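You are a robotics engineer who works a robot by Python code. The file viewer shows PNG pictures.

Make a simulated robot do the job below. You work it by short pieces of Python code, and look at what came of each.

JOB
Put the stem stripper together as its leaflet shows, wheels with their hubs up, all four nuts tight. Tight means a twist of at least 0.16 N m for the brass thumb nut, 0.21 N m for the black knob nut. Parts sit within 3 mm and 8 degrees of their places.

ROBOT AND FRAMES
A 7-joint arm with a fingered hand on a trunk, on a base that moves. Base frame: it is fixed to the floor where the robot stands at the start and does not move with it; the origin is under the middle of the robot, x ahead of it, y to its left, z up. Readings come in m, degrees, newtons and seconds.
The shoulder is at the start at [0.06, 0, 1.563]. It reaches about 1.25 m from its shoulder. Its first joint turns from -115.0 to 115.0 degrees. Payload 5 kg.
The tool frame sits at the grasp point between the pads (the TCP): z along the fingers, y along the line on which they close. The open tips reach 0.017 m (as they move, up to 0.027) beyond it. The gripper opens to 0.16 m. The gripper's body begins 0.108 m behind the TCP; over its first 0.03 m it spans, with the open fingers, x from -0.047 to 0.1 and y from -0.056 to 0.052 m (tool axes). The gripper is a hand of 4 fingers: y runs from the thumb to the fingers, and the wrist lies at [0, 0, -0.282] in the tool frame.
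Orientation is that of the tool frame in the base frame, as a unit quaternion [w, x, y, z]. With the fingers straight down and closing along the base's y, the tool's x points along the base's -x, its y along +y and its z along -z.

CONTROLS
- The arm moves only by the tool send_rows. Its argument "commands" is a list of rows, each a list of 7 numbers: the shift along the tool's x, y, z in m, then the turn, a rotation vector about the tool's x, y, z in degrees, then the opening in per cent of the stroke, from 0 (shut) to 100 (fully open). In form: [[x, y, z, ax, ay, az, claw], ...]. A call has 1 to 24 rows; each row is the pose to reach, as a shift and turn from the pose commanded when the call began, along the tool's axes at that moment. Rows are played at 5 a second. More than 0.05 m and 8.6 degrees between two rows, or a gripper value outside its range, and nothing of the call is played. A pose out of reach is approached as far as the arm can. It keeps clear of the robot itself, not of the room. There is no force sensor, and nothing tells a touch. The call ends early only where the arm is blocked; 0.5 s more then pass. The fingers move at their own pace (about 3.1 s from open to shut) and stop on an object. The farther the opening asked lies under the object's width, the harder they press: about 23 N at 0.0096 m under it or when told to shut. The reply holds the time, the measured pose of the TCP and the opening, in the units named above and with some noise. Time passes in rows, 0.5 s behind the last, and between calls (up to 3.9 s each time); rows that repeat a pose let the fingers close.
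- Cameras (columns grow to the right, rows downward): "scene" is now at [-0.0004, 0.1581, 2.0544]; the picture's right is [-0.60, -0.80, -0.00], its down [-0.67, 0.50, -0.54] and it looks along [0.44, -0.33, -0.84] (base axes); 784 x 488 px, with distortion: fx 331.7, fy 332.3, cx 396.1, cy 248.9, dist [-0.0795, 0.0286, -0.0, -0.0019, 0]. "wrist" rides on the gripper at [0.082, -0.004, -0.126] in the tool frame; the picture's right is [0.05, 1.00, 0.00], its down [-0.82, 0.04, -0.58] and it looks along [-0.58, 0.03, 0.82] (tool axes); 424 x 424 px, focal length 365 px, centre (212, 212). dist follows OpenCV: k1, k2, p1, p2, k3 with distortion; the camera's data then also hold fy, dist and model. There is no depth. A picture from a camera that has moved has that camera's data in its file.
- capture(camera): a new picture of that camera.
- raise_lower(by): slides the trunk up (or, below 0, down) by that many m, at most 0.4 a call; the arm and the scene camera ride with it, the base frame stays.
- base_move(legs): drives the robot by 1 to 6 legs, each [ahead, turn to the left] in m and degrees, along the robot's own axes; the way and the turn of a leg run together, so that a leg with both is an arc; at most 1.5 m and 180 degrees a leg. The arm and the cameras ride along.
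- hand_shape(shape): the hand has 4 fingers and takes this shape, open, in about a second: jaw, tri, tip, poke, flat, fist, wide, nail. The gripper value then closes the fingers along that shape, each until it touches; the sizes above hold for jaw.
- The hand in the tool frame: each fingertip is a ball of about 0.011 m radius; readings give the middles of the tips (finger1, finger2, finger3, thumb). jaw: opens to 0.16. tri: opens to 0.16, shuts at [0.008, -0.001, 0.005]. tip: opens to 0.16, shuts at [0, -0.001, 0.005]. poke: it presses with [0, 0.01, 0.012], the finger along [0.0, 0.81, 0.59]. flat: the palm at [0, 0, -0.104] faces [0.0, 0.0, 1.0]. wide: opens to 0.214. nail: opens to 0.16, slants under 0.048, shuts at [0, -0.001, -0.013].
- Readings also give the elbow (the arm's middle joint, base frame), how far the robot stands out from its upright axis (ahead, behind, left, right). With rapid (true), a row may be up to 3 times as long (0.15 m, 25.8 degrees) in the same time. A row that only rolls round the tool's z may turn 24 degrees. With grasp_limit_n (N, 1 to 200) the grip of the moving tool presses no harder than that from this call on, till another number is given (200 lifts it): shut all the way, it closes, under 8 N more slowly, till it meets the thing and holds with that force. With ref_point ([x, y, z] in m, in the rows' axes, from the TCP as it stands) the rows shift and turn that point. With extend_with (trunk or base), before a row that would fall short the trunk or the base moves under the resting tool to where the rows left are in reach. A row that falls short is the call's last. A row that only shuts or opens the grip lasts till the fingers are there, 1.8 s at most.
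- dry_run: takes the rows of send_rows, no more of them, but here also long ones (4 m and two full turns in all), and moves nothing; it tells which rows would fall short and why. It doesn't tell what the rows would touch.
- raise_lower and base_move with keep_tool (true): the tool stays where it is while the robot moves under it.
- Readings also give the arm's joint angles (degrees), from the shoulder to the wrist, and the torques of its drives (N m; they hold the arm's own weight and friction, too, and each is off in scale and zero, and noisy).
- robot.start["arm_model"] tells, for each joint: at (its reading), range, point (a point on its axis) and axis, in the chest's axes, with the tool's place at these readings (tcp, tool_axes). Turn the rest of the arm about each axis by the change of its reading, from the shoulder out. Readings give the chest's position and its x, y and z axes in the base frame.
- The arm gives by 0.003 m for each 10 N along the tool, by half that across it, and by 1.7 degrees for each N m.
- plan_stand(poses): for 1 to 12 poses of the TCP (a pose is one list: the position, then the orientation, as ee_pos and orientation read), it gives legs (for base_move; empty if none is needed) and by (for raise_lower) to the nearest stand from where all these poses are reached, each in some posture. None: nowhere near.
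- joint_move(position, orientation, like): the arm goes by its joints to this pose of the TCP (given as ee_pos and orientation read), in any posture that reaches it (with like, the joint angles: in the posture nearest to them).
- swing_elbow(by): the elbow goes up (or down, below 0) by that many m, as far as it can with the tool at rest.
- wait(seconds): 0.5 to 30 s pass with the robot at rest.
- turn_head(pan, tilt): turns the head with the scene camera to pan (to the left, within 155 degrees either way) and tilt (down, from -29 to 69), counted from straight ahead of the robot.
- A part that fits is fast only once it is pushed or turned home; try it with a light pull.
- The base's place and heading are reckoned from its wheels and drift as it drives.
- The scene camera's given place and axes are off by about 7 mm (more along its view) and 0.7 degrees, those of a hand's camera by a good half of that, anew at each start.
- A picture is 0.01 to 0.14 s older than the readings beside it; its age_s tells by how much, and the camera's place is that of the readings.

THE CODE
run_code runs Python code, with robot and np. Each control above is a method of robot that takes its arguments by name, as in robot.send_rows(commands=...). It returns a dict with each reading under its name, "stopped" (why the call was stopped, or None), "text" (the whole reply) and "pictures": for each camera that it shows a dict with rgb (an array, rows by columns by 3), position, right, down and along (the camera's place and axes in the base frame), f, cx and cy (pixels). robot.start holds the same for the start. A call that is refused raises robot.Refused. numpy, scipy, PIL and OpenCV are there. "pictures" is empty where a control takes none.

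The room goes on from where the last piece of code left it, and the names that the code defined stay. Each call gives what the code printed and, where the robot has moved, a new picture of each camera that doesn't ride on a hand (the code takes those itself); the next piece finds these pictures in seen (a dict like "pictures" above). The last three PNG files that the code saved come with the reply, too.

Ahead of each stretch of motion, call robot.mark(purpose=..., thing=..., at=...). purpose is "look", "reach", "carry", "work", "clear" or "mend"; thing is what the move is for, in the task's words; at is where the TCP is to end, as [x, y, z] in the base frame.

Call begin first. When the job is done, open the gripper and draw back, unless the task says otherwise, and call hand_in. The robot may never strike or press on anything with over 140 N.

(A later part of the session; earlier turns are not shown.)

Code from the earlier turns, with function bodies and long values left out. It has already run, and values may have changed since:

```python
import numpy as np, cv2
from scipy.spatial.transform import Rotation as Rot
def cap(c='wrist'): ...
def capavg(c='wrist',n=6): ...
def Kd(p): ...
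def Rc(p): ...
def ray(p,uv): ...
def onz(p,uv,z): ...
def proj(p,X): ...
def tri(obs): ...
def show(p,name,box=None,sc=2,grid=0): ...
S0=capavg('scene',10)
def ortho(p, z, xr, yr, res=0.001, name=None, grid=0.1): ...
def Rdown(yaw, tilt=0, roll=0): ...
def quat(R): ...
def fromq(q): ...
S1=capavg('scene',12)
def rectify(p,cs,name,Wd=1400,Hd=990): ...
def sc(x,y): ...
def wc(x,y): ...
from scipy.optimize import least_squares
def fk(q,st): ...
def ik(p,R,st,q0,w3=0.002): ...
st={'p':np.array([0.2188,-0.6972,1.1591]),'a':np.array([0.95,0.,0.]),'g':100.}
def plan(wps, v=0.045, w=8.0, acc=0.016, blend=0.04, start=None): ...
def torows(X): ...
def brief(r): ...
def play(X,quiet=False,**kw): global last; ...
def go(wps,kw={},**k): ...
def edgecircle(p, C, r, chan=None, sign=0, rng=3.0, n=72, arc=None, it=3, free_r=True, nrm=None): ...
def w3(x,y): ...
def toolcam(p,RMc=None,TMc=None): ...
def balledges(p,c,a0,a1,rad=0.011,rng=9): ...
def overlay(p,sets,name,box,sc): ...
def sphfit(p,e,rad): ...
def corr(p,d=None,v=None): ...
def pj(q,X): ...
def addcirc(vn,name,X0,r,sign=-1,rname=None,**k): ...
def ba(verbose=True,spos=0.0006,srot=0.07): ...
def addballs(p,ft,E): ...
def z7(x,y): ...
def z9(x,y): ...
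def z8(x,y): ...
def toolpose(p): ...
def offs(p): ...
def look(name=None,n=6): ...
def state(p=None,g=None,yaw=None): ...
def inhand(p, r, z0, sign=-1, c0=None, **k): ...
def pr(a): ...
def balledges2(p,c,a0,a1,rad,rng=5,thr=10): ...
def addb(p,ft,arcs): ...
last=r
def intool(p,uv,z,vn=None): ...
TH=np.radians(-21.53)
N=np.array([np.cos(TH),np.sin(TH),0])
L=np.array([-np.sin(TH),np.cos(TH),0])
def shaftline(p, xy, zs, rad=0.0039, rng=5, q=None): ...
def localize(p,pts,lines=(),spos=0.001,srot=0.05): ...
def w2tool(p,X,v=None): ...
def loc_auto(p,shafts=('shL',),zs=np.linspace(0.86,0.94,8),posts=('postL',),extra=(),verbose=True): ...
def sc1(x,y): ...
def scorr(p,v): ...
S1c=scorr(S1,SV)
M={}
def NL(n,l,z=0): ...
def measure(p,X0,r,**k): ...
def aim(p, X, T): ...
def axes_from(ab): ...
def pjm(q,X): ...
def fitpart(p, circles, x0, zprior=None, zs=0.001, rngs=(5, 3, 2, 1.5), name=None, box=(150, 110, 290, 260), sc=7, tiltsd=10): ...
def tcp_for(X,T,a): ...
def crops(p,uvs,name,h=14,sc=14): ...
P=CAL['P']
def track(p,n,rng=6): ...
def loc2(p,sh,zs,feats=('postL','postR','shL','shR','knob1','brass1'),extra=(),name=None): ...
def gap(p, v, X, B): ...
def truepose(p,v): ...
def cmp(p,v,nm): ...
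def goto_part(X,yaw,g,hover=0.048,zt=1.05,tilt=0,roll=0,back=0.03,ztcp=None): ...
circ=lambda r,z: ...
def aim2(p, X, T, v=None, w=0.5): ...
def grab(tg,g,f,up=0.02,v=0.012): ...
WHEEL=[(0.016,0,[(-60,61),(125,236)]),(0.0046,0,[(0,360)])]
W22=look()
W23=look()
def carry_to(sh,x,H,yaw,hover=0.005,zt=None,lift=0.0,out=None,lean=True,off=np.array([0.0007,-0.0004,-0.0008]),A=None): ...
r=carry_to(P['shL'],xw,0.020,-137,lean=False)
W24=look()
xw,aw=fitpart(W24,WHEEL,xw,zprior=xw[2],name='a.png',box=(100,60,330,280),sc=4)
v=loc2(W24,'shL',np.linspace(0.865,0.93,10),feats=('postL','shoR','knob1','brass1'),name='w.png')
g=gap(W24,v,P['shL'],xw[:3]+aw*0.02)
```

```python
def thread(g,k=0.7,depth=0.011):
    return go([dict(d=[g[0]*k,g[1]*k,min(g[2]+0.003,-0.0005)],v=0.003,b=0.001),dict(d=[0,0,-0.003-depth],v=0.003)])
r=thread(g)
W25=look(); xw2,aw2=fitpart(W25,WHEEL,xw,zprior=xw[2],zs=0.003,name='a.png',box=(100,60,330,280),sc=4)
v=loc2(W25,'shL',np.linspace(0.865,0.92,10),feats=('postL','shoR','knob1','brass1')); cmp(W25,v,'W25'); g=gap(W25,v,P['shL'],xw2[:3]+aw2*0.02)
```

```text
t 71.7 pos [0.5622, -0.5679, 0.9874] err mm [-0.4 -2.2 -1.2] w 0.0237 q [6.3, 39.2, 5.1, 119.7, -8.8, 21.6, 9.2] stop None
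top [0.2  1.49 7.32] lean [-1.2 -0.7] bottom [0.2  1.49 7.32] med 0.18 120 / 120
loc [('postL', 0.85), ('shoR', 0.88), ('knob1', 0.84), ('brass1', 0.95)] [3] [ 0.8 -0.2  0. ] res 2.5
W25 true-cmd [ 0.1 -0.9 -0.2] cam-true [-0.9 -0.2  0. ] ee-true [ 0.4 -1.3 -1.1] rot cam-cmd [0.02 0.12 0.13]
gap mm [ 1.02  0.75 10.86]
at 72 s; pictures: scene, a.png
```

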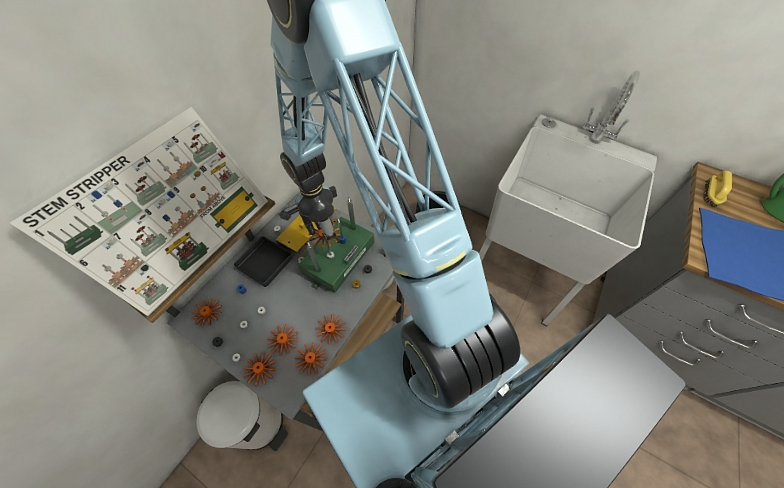

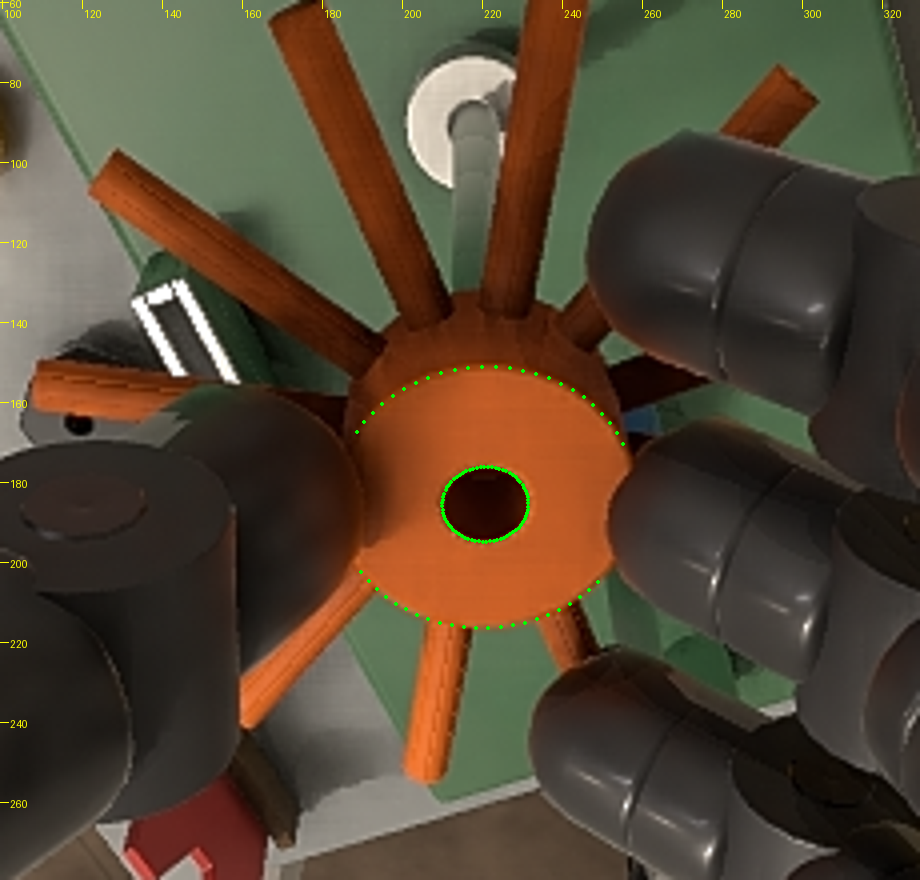

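```python
WHEEL=[(0.01592,0,[(-60,61),(125,236)]),(0.00459,0,[(0,360)])]
def seat(z,thing,g=44,d=(0,0,0),pics=True):
    p0=st['p']+np.array(d)
    dz=p0[2]-z
    wps=[dict(p=p0+[0,0,-min(0.012,dz*0.4)],v=0.006,b=0.004),dict(p=np.r_[p0[:2],z+min(0.008,dz*0.3)],v=0.022,b=0.003),dict(p=np.r_[p0[:2],z],v=0.005)]
    r=go(wps,acc=0.008); Wa=look()
    robot.mark(purpose='clear',thing=thing,at=[float(st['p'][0]),float(st['p'][1]),1.05])
    r=play(np.array([state(g=g)])); Wb=look()
    if pics: show(np.hstack([Wa['rgb'],Wb['rgb']]),'b.png',None,1.8)
    return Wa,Wb
Wa,Wb=seat(0.879,'wheel')
```

```text
t 74.1 pos [0.5628, -0.5662, 0.8763] err mm [ 0.2 -0.5 -2.7] w 0.0237 q [4.1, 51.4, 2.5, 116.6, -9.5, 12.3, 10.0] stop None
t 75.6 pos [0.5629, -0.5662, 0.8762] err mm [ 0.3 -0.5 -2.8] w 0.0431 q [4.2, 51.4, 2.5, 116.6, -9.5, 12.3, 10.0] stop None
at 76 s; pictures: scene, b.png
```

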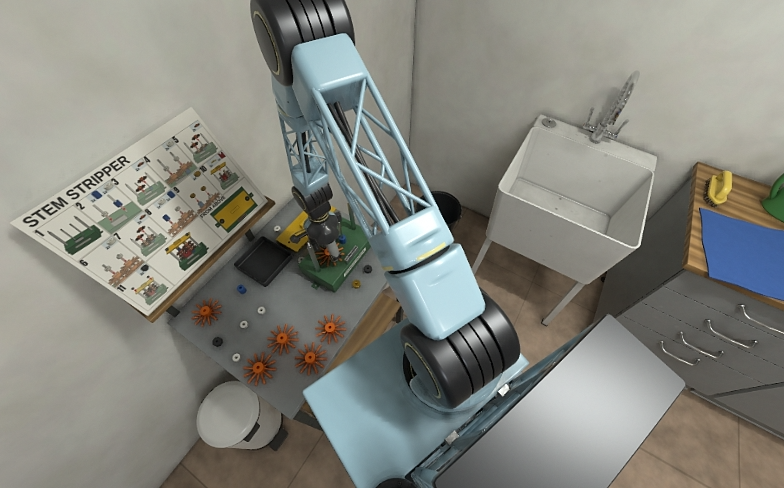

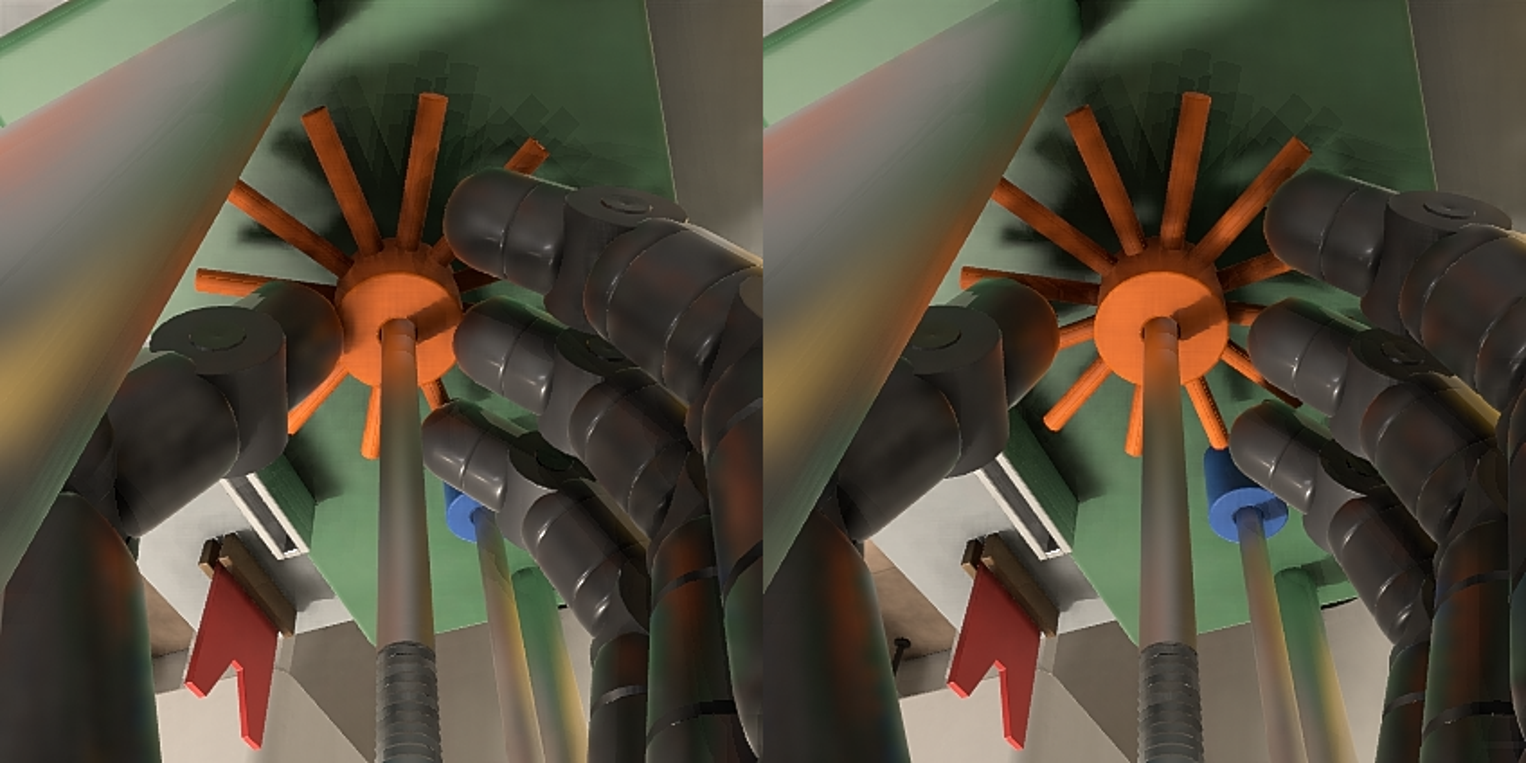

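```python
def find(p,X0,kind,name='w.png'):
    # part on the table: centre of its top from the outer rim and the bore
    r={'wheel':0.01592,'white':0.01195,'blue':0.0119}[kind]; best=None
    for dx in (-.003,0,.003):
        for dy in (-.003,0,.003):
            try: b=edgecircle(corr(p),np.array(X0)+[dx,dy,0],0.0046,sign=1,rng=5,n=48)
            except Exception: continue
            s=abs(b['r']-0.0046)*1000+b['res']+(48-b['n'])*0.02
            if best is None or s<best[0]: best=(s,b)
    b=best[1]; a=edgecircle(corr(p),b['C'],r,sign=0,rng=2); print('found',b['C'],'from map',((b['C']-X0)*1000).round(1),'r',round(b['r']*1000,2),round(a['r']*1000,2),'rim-bore',((a['C']-b['C'])*1000).round(2))
    overlay(p,[(a['e'],(0,255,0)),(b['e'],(0,255,0))],name,(0,0,424,424),2); return b['C']
ZW=0.8007
robot.mark(purpose='reach',thing='wheel',at=[0.507,-0.331,0.805])
r=goto_part(np.r_[M['wheelB'][:2],ZW],-111.5,44)
Wh=look(); C=find(Wh,np.r_[M['wheelB'][:2],ZW],'wheel')
```

```text
t 79.2 pos [0.5085, -0.3316, 0.8468] err mm [ 1.5 -0.6 -1.9] w 0.0434 q [-22.3, 53.2, -4.3, 138.9, -15.7, -12.4, 13.1] stop None
found [ 0.5058 -0.3319  0.8007] from map [-1.3 -0.9  0. ] r 4.59 15.86 rim-bore [-0.02  0.01  0.  ]
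at 79 s; pictures: scene, w.png
```

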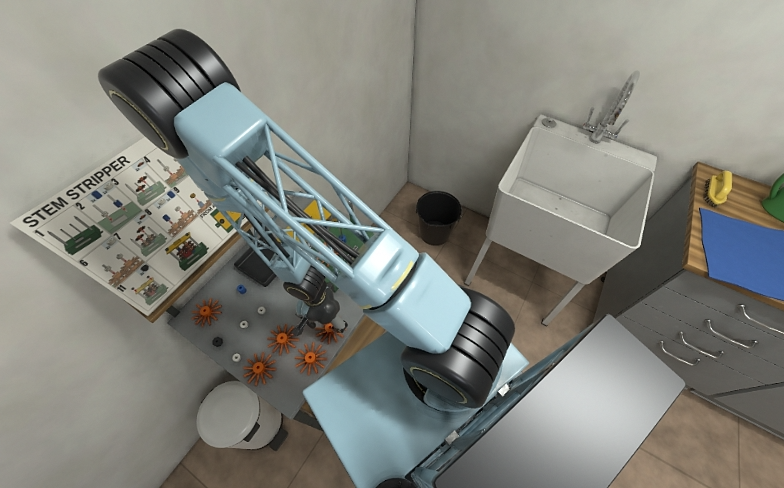

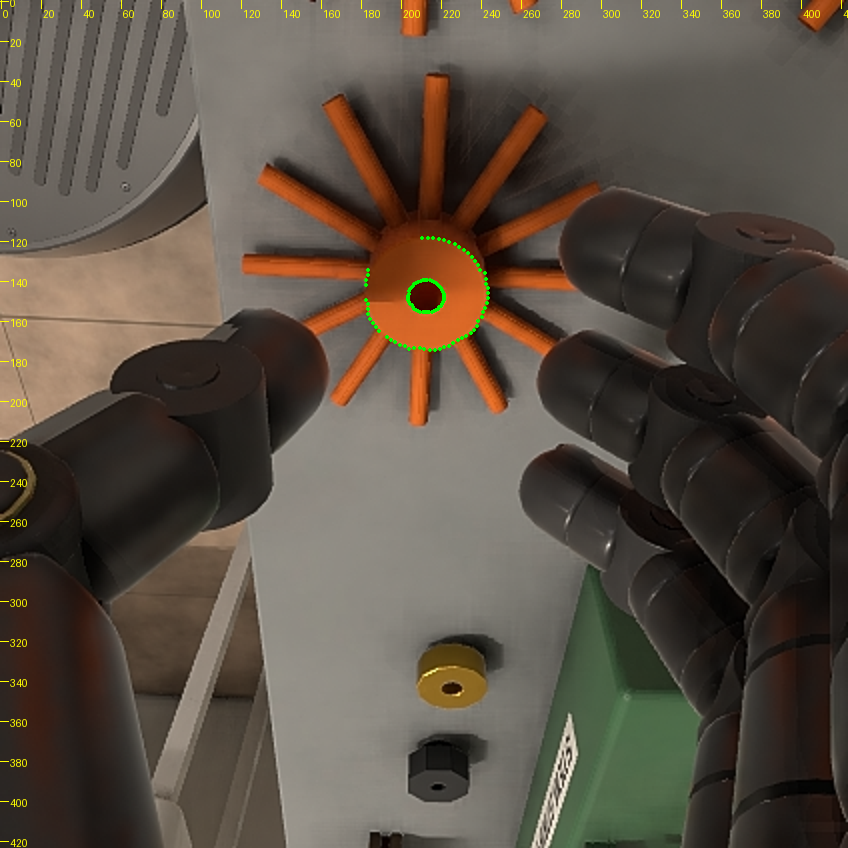

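```python
def grab(tg,g,f,up=0.02,v=0.012,n=4):
    X=plan([dict(p=tg+[0,0,up],b=0.008),dict(p=tg,v=v)],v=0.02,acc=0.01)
    r=play(np.vstack([X,[state(tg,g)]*n]),grasp_limit_n=f); print(r['fingertips']); return r
tg=aim2(Wh,C,[0,0,0.005]); r=grab(tg,20,6)
Wg=look(); xw,aw=fitpart(Wg,WHEEL,[0,0,0.005,0,0],name='a.png',box=(100,60,330,280),sc=4)
```

```text
t 81.5 pos [0.5041, -0.3339, 0.8064] err mm [-0.9 -2.4 -0.3] w 0.0302 q [-22.7, 59.2, -5.0, 136.6, -15.1, -16.1, 12.5] stop None
[[0.0302, 0.0229, 0.0049], [0.0004, 0.0259, 0.0062], [-0.0297, 0.0226, 0.005], [0.0001, -0.0251, 0.0031]]
top [2.04 1.1  5.29] lean [ 0.8 -1. ] bottom [2.04 1.1  5.29] med 0.1 119 / 120
at 81 s; pictures: scene, a.png
```

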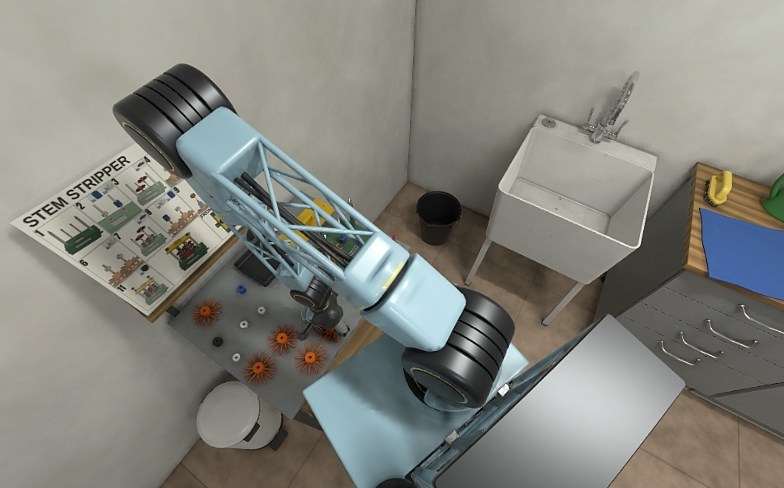

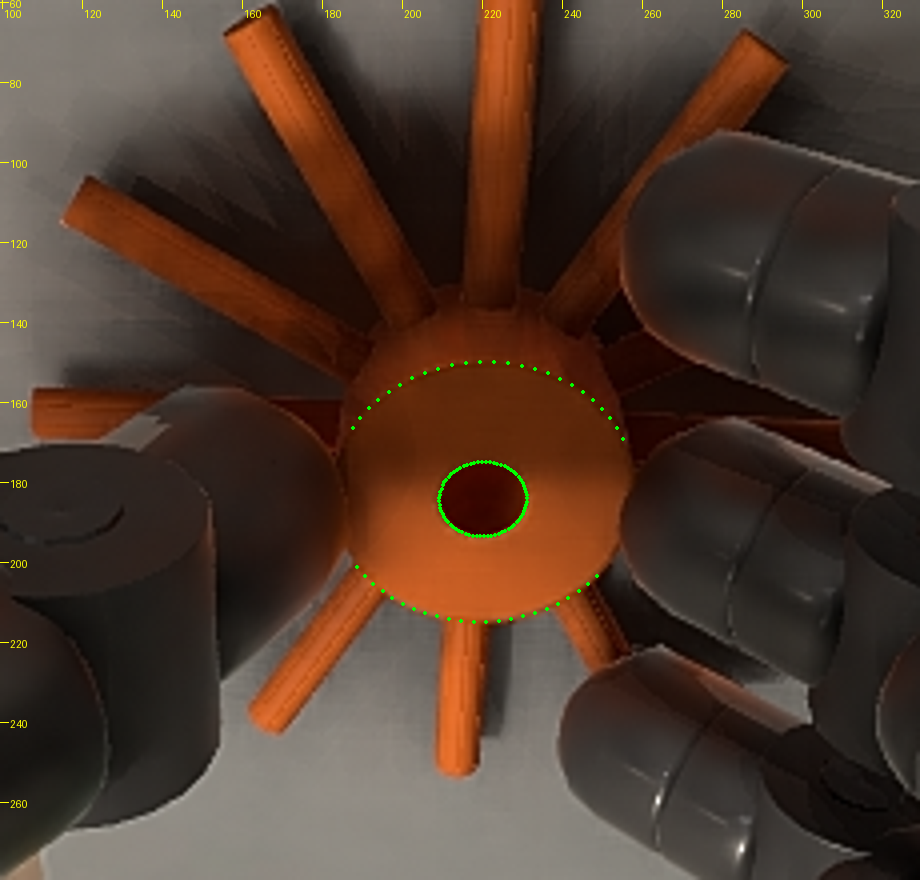

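```python
robot.mark(purpose='carry',thing='wheel',at=[0.5375,-0.6336,0.892])
r=play(np.vstack([[state()]*2,plan([dict(d=[0,0,0.02],v=0.007)])])); print(r['fingertips'])
Wg=look(); xw,aw=fitpart(Wg,WHEEL,xw,name='a.png',box=(100,60,330,280),sc=4)
```

```text
t 82.9 pos [0.5059, -0.3325, 0.8262] err mm [ 0.9 -1.  -0.5] w 0.028 q [-22.5, 56.3, -4.7, 137.9, -15.2, -14.6, 12.5] stop None
[[0.0309, 0.0241, 0.0062], [0.0004, 0.0259, 0.0062], [-0.0299, 0.0235, 0.0062], [-0.0006, -0.0254, 0.004]]
top [1.73 1.03 6.66] lean [ 0.1 -0.6] bottom [1.73 1.03 6.66] med 0.1 117 / 120
at 83 s; pictures: scene, a.png
```

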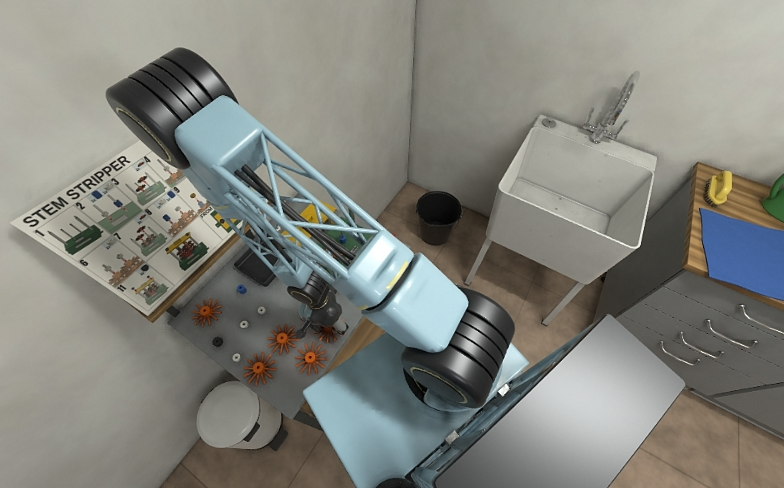

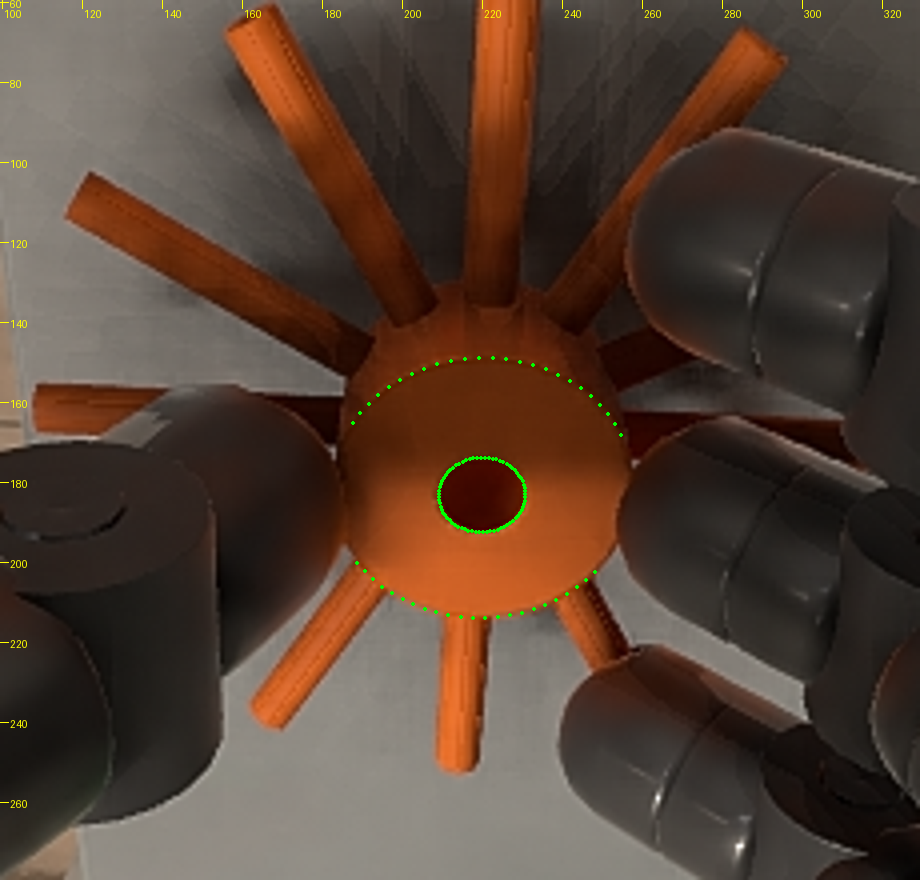

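```python
OFFR=NL(-0.0002,0.0002,-0.0005); OFFL=NL(0.0007,-0.0004,-0.0006)
r=carry_to(P['shR'],xw,0.020,-111.5,lean=False,off=OFFR)
def check(sh,model,x,H,zs,feats=('postL','shL','shoR','knob1','brass1'),zsd=0.001,box=(100,60,330,280)):
    W=look(); x,a=fitpart(W,model,x,zprior=x[2],zs=zsd,name='a.png',box=box,sc=4)
    v=loc2(W,sh,zs,feats=feats,name='w.png'); cmp(W,v,sh); g=gap(W,v,P[sh],x[:3]+a*H); return W,x,g
W,xw,g=check('shR',WHEEL,xw,0.02,np.linspace(0.88,0.93,10),feats=('shoR','knob1','brass1'))
```

```text
t 87.6 pos [0.5361, -0.6354, 1.0036] err mm [-0.1 -0.2 -0.6] w 0.0255 q [17.6, 40.0, 11.3, 114.8, -16.6, 26.8, -16.1] stop None
top [2.22 0.57 7.29] lean [0.6 0.4] bottom [2.22 0.57 7.29] med 0.11 120 / 120
loc [('shoR', 0.87), ('knob1', 0.94)] [9] [-1.2  0.2 -0.9] res 19.1
shR true-cmd [-2.3 -0.6 -0.3] cam-true [1.2 0.2 0.9] ee-true [ 2.3  0.3 -0.3] rot cam-cmd [-0.03  0.02 -0.1 ]
gap mm [ 2.12 -0.69 -4.58]
at 88 s; pictures: scene, a.png, w.png
```

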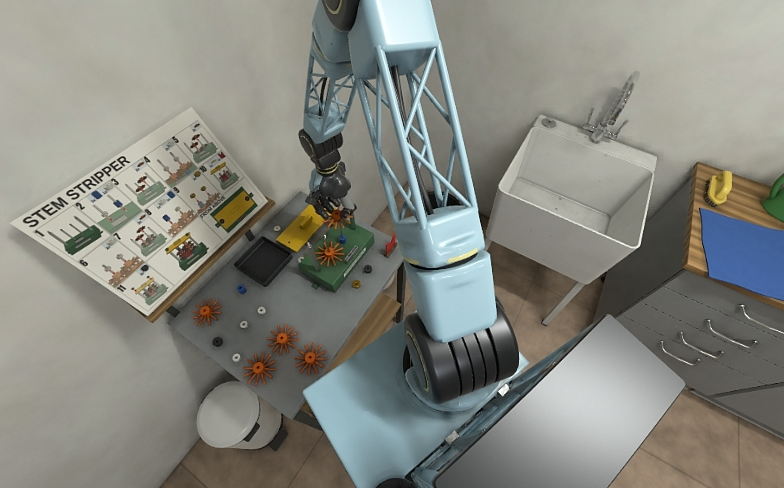

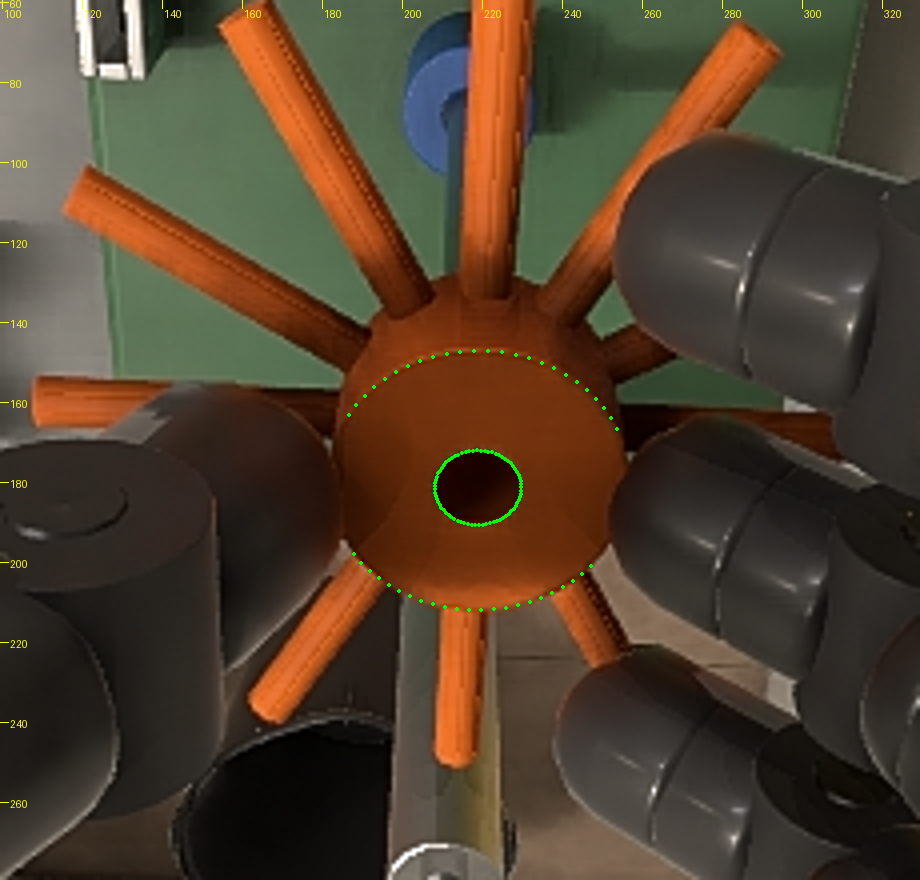

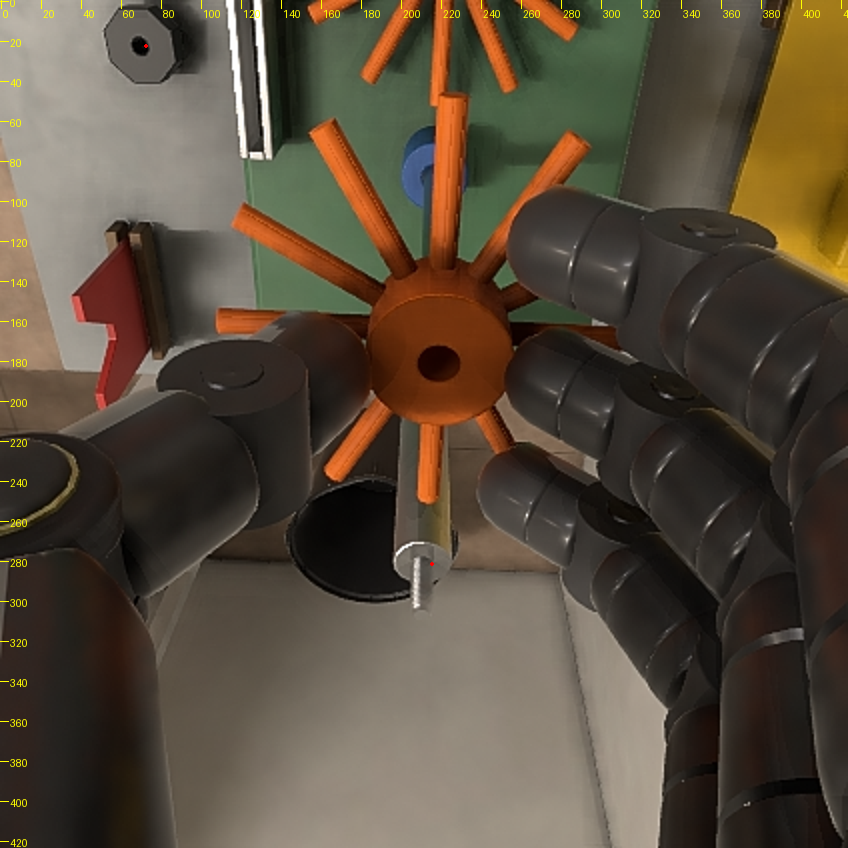

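```python
v=loc2(W,'shR',[],feats=('shoR','knob1')); cmp(W,v,'R'); a_,_,_=axes_from(xw[3:]); g=gap(W,v,P['shR'],xw[:3]+a_*0.02)
q=corr(W,v=v); zs=np.linspace(0.87,0.94,8); t=N*0.0039
overlay(W,[(proj(q,[np.r_[P['shR'][:2],z]+s*t for z in zs for s in(-1,1)]),(0,255,0)),(proj(q,[P['shoR']+0.007*np.array([np.cos(u),np.sin(u),0]) for u in np.arange(0,6.3,.3)]),(0,255,0))],'a.png',(180,70,250,310),5)
```

```text
loc [('shoR', 0.87), ('knob1', 0.94)] [] [ 1.7 -0.2 -0.3] res 1.0
R true-cmd [0.6 0.1 0.3] cam-true [-1.7 -0.4  0.3] ee-true [-0.6 -0.3 -0.9] rot cam-cmd [-0.03  0.02 -0.1 ]
gap mm [-0.8  -0.23 -5.17]
at 88 s; pictures: a.png
```

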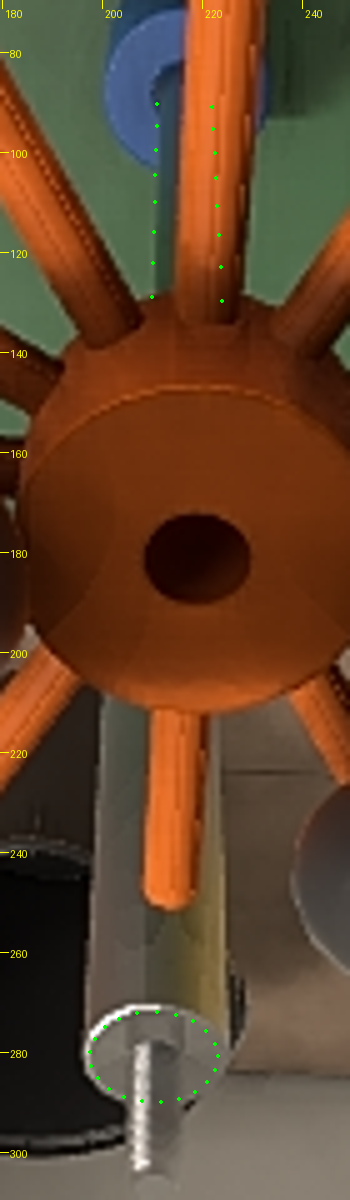

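```python
r=thread(g,0.8)
W,xw2,g=check('shR',WHEEL,xw,0.02,[],feats=('shoR','knob1','shL'),zsd=0.003)
```

```text
t 89.0 pos [0.5368, -0.6353, 0.9886] err mm [1.2 0.1 0.6] w 0.0255 q [17.2, 41.5, 10.7, 114.6, -17.0, 25.3, -15.8] stop None
top [2.07 0.58 7.57] lean [0.2 0.5] bottom [2.07 0.58 7.57] med 0.11 120 / 120
loc [('shoR', 0.88), ('knob1', 0.95)] [] [-0.5  0.  -0.1] res 1.1
shR true-cmd [1.  0.5 0.4] cam-true [0.6 0.2 0.1] ee-true [0.1 0.  0.2] rot cam-cmd [-0.01  0.03 -0.06]
gap mm [-0.59 -0.   11.21]
at 89 s; pictures: scene, a.png, w.png
```

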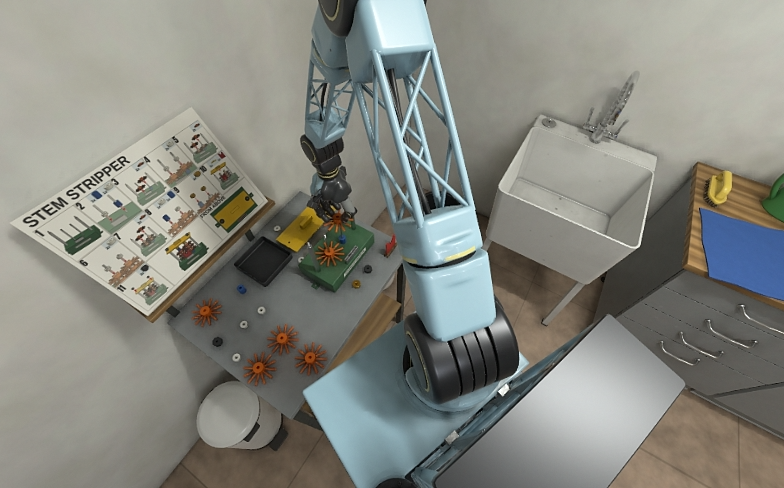

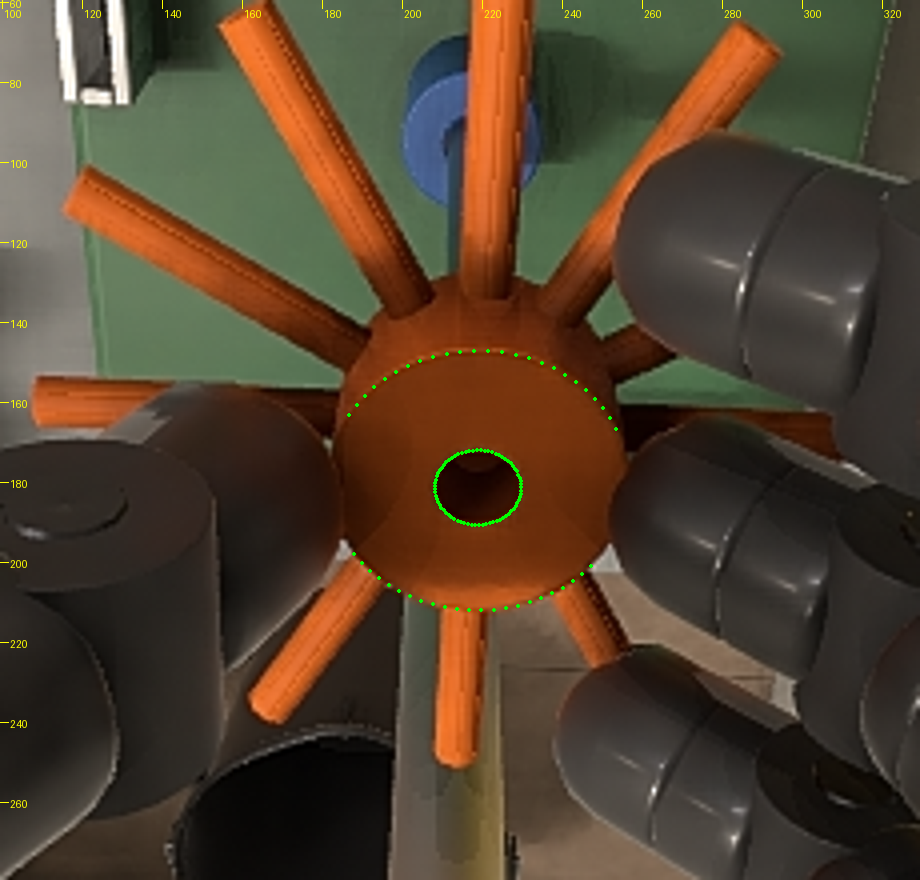

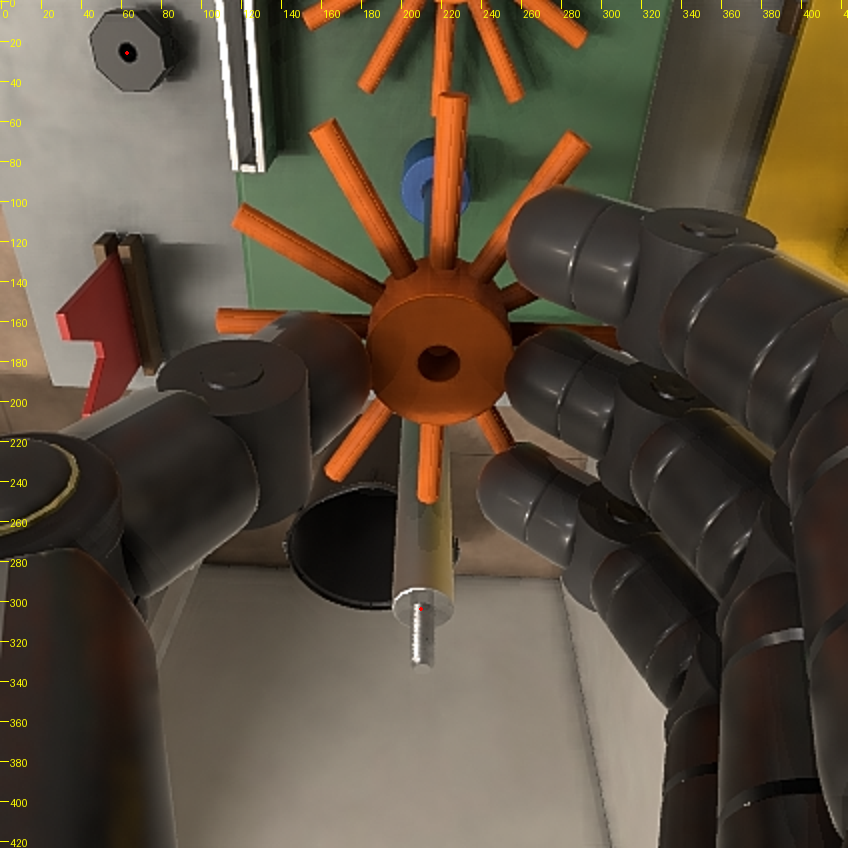

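```python
Wa,Wb=seat(0.8945,'wheel',d=(-0.0003,0,0))
ZS=0.791
robot.mark(purpose='reach',thing='white spacer',at=[0.751,-0.349,0.799])
r=goto_part(np.r_[M['white3'][:2],ZS],-137,36,hover=0.05)
Wh=look(); C=find(Wh,np.r_[M['white3'][:2],ZS],'white')
```

```text
t 91.1 pos [0.5341, -0.6367, 0.8942] err mm [-1.2 -1.3 -0.3] w 0.0252 q [14.4, 51.2, 7.0, 112.2, -18.7, 17.7, -14.2] stop None
t 92.5 pos [0.5341, -0.6364, 0.8943] err mm [-1.2 -1.  -0.2] w 0.0439 q [14.4, 51.2, 7.0, 112.2, -18.7, 17.7, -14.2] stop None
t 95.7 pos [0.7087, -0.3823, 1.0327] err mm [-42.1 -33.1 191.7] w 0.0338 q [-17.2, 34.3, 5.3, 120.7, -6.8, 19.9, 30.8] stop stopped in row 14: the arm was blocked; the commanded pose is now the measured one
time: 95.7
ee_pos: [0.7087, -0.3823, 1.0327]
orientation: [0.028, 0.928, 0.369, 0.037]
grip_width: 0.0338
shape: jaw
fingertips: [[0.0297, 0.0245, 0.0059], [0.0003, 0.0268, 0.0061], [-0.0301, 0.0273, 0.0062], [0.0007, -0.0303, 0.0047]]
joint angles: [-17.2, 34.3, 5.3, 120.7, -6.8, 19.9, 30.8]
joint torques: [1.29, -34.69, -3.32, -24.57, -0.28, -5.49, 0.31]
elbow: [0.4582, -0.306, 1.7115]
joints allow a turn about the tool's z of: [200.0, -250.0]
trunk travel left (down, up): [-0.679, 0.311]
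robot x, y, heading: [0.133, -0.1273, -43.5]
stands out: [0.666, 0.31, 0.35, 0.35]
chest position: [0.1285, -0.126, 1.3225]
chest axes: [[0.7234, -0.6904, 0.0016], [0.6904, 0.7234, 0.0006], [-0.0016, 0.0006, 1.0]]
head pan, tilt: [-36.8, 57.0]
stopped in row 14: the arm was blocked; the commanded pose is now the measured one
Traceback (most recent call last):
  File "code57", line 5, in <module>
    r=goto_part(np.r_[M['white3'][:2],ZS],-137,36,hover=0.05)
  File "code43", line 8, in goto_part
    return go([dict(p=np.r_[p0[:2],zt],b=0.018,v=0.04),dict(p=np.r_[(X-u*back)[:2],zt],b=0.07,g=g,yaw=yaw,tilt=tilt,roll=roll),dict(p=np.r_[X[:2],zh+0.015],b=0.02),dict(p=np.r_[X[:2],zh],v=0.015)])
  File "code11", line 63, in go
    def go(wps,kw={},**k): return play(plan(wps,**k),**kw)
                                  ~~~~^^^^^^^^^^^^^^^^^^^^
  File "code11", line 61, in play
    if r['stopped']: print(r['text']); raise RuntimeError('stopped')
                                       ^^^^^^^^^^^^^^^^^^^^^^^^^^^^^
RuntimeError: stopped
at 96 s; pictures: scene, b.png
```

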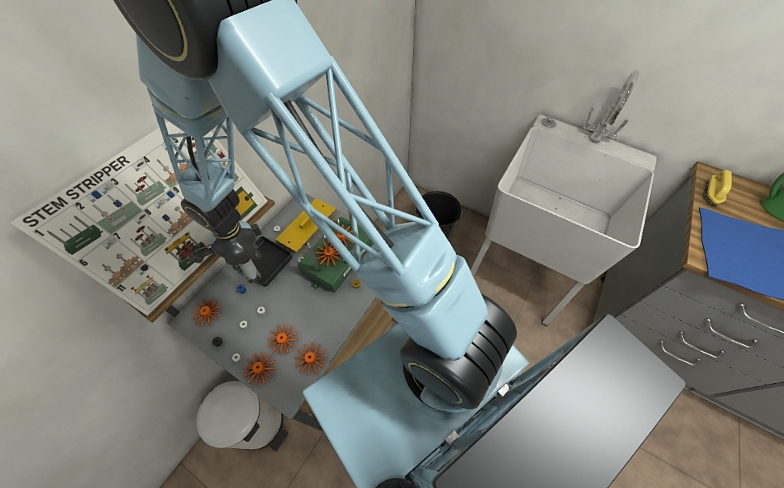

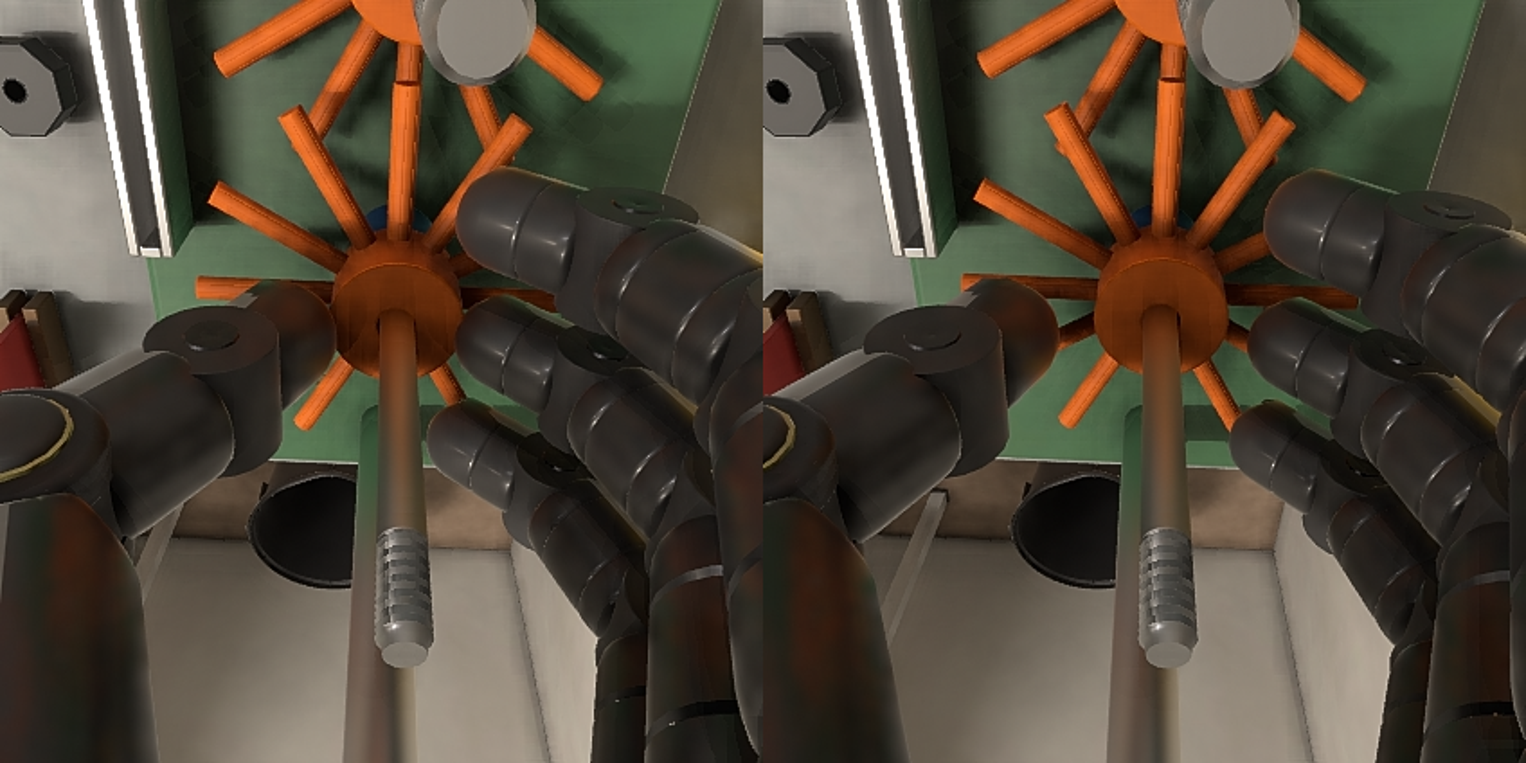

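```python
Wk=look(); Sk=capavg('scene',8)
show(Wk,'w.png',None,2,20); show(Sk,'a.png',(150,150,330,330),6,20)
for a,b in zip([(322,109),(431.5,94),(437,171),(336,189)],[(11,224),(190.5,107),(268,203),(146,317)]):
    X,e=tri([(S0,a),(S1c,b)]); print(X,X@N,X@L,e)
p,R,pts=fk(last['joint angles'],last); print(p,[x.round(3) for x in pts])
print(R, Rot.from_matrix(R@Rdown(-137).T).as_rotvec(degrees=True))
```

```text
[ 0.84   -0.1904  1.4561] 0.8512729051764073 0.1311642942064762 [0.0060120703661513345, 0.006012070366151362]
[ 0.9177 -0.6991  1.2914] 1.1102057623360635 -0.31358997621411 [0.008377110742629245, 0.008377110742629113]
[ 0.7851 -0.6579  0.9787] 0.9717546684880266 -0.3238585797003355 [0.005651547717573435, 0.005651547717573141]
[ 0.7775 -0.1562  1.1949] 0.7805570811213238 0.14000065636005798 [0.002801613460021209, 0.0028016134600210045]
[ 0.7087 -0.3809  1.0328] [array([ 0.172, -0.167,  1.223]), array([ 0.172, -0.167,  1.323]), array([ 0.248, -0.205,  1.446]), array([ 0.457, -0.304,  1.711]), array([ 0.554, -0.337,  1.596]), array([ 0.683, -0.374,  1.313]), array([ 0.689, -0.376,  1.244])]
[[ 0.7259  0.6816  0.0918]
 [ 0.686  -0.7271 -0.0251]
 [ 0.0496  0.0812 -0.9955]] [-1.4554 -5.2634  0.2667]
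at 96 s; pictures: w.png, a.png
```

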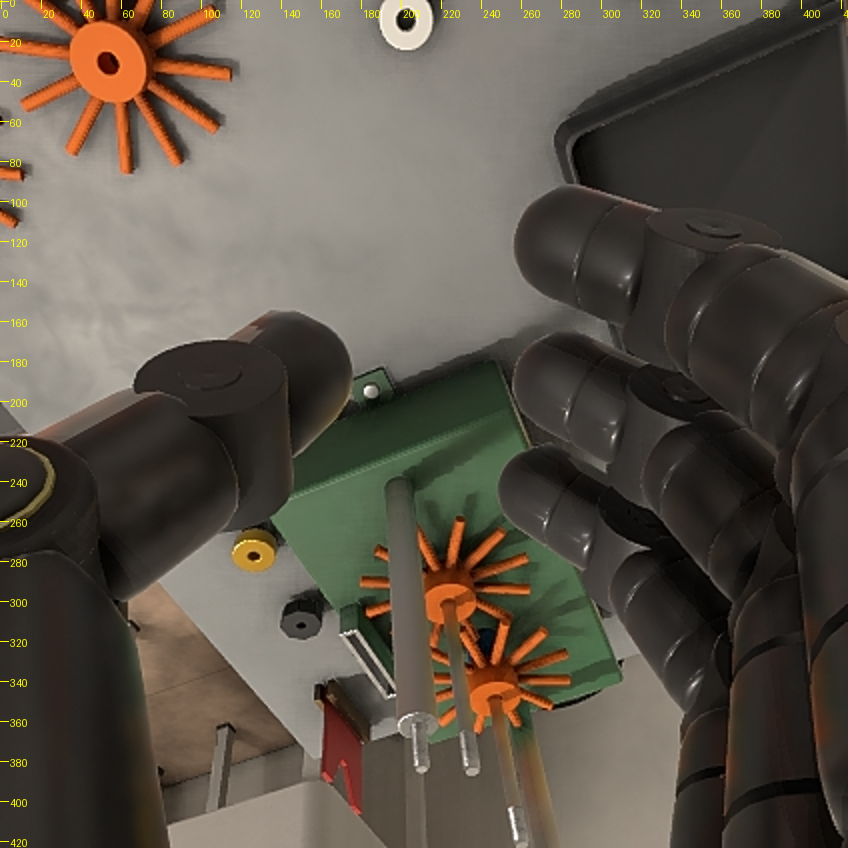

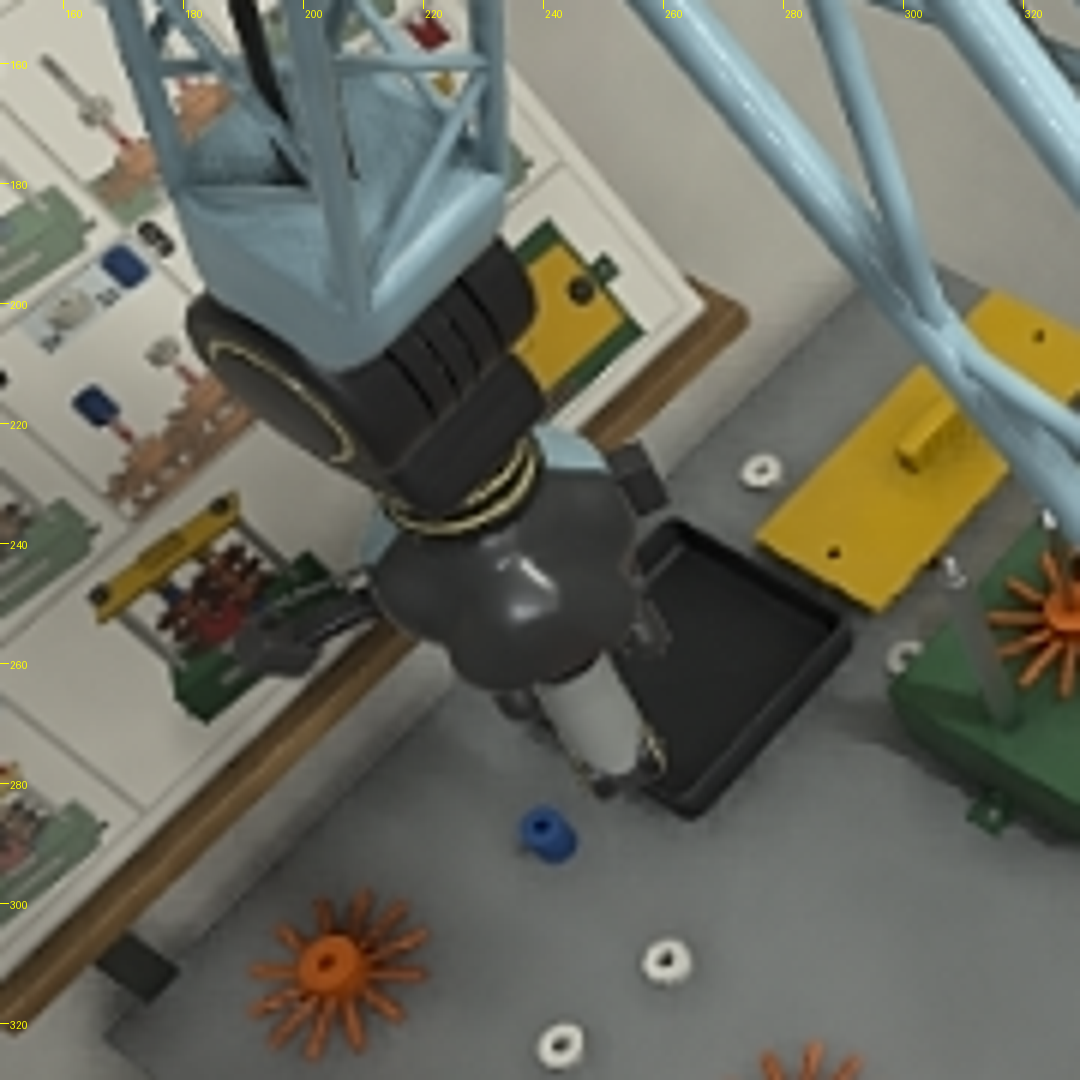

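```python
def sc0(x,y): return np.array([310+x/6-.5,80+y/6-.5])
k0=[(P['knob1'],sc0(947,1058)),(P['brass1'],sc0(858,1078)),(P['white1'],sc0(771,1133)),(P['wheelA'],sc0(619,1018)),(M['wheelF'],sc0(302,788)),(P['white2'],sc0(740,684)),(P['postL'],sc0(789,790)),(P['postR'],sc0(1063,733)),(P['shL'],sc0(871,803)),(P['shR'],sc0(966,785)),
 (M['wheelB'],sc0(644,1147)),(M['wheelC'],sc0(464,1055)),(M['wheelD'],sc0(501,1187)),(M['wheelE'],sc0(322,1085)),(M['white5'],sc0(283,1004)),(M['white4'],sc0(384,921)),(M['white3'],sc0(471,917)),(P['covR'],sc0(975,716))]
def s0(x,y): return np.array([315+x/10-.5,85+y/10-.5])
c0=[s0(55,238),s0(1167,87),s0(1219,865),s0(215,1040)]
c1=[np.array(u,float) for u in [(11,224),(190.5,107),(267.3,200.5),(146,317)]]
show(S1,'a.png',(0,100,290,330),5,20)
def rect(x):
    c=x[:3]; R=Rot.from_euler('zy',[0,0]).as_matrix(); yaw,el,w,h=x[3:7]
    n=np.array([np.cos(yaw),np.sin(yaw),0]); l=np.array([-n[1],n[0],0]); up=n*np.cos(el)+np.array([0,0,np.sin(el)])
    return np.array([c+l*w/2+up*h,c-l*w/2+up*h,c-l*w/2,c+l*w/2])
def f(x):
    q0=scorr(S0,x[7:13]); Cn=rect(x)
    return np.concatenate([(proj(q0,X)[0]-uv)/0.4 for X,uv in k0]+[((proj(q0,Cn)-c0)/0.4).ravel(),((proj(S1c,Cn)-c1)/0.6).ravel(),x[7:10]/0.012,x[10:13]/0.02])
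so=least_squares(f,np.r_[NL(0.95,-0.1,1.0),TH,0.95,0.45,0.32,np.zeros(6)],x_scale=0.01,loss='soft_l1')
sd=np.sqrt(np.diag(np.linalg.inv(so.jac.T@so.jac)))
print(so.x,sd[:7],np.abs(so.fun).max())
for X in rect(so.x): print('n %.3f l %.3f z %.3f'%(X@N,X@L,X[2]))
```

```text
[ 0.808  -0.389   1.0715 -0.3739  1.0314  0.4282  0.3043 -0.0058 -0.0031 -0.0106 -0.0044  0.0018 -0.0209] [0.0127 0.0088 0.016  0.0054 0.0187 0.008  0.006 ] 2.77653342956351
n 1.050 l 0.149 z 1.333
n 1.051 l -0.279 z 1.333
n 0.895 l -0.279 z 1.072
n 0.894 l 0.149 z 1.072
at 96 s; pictures: a.png
```

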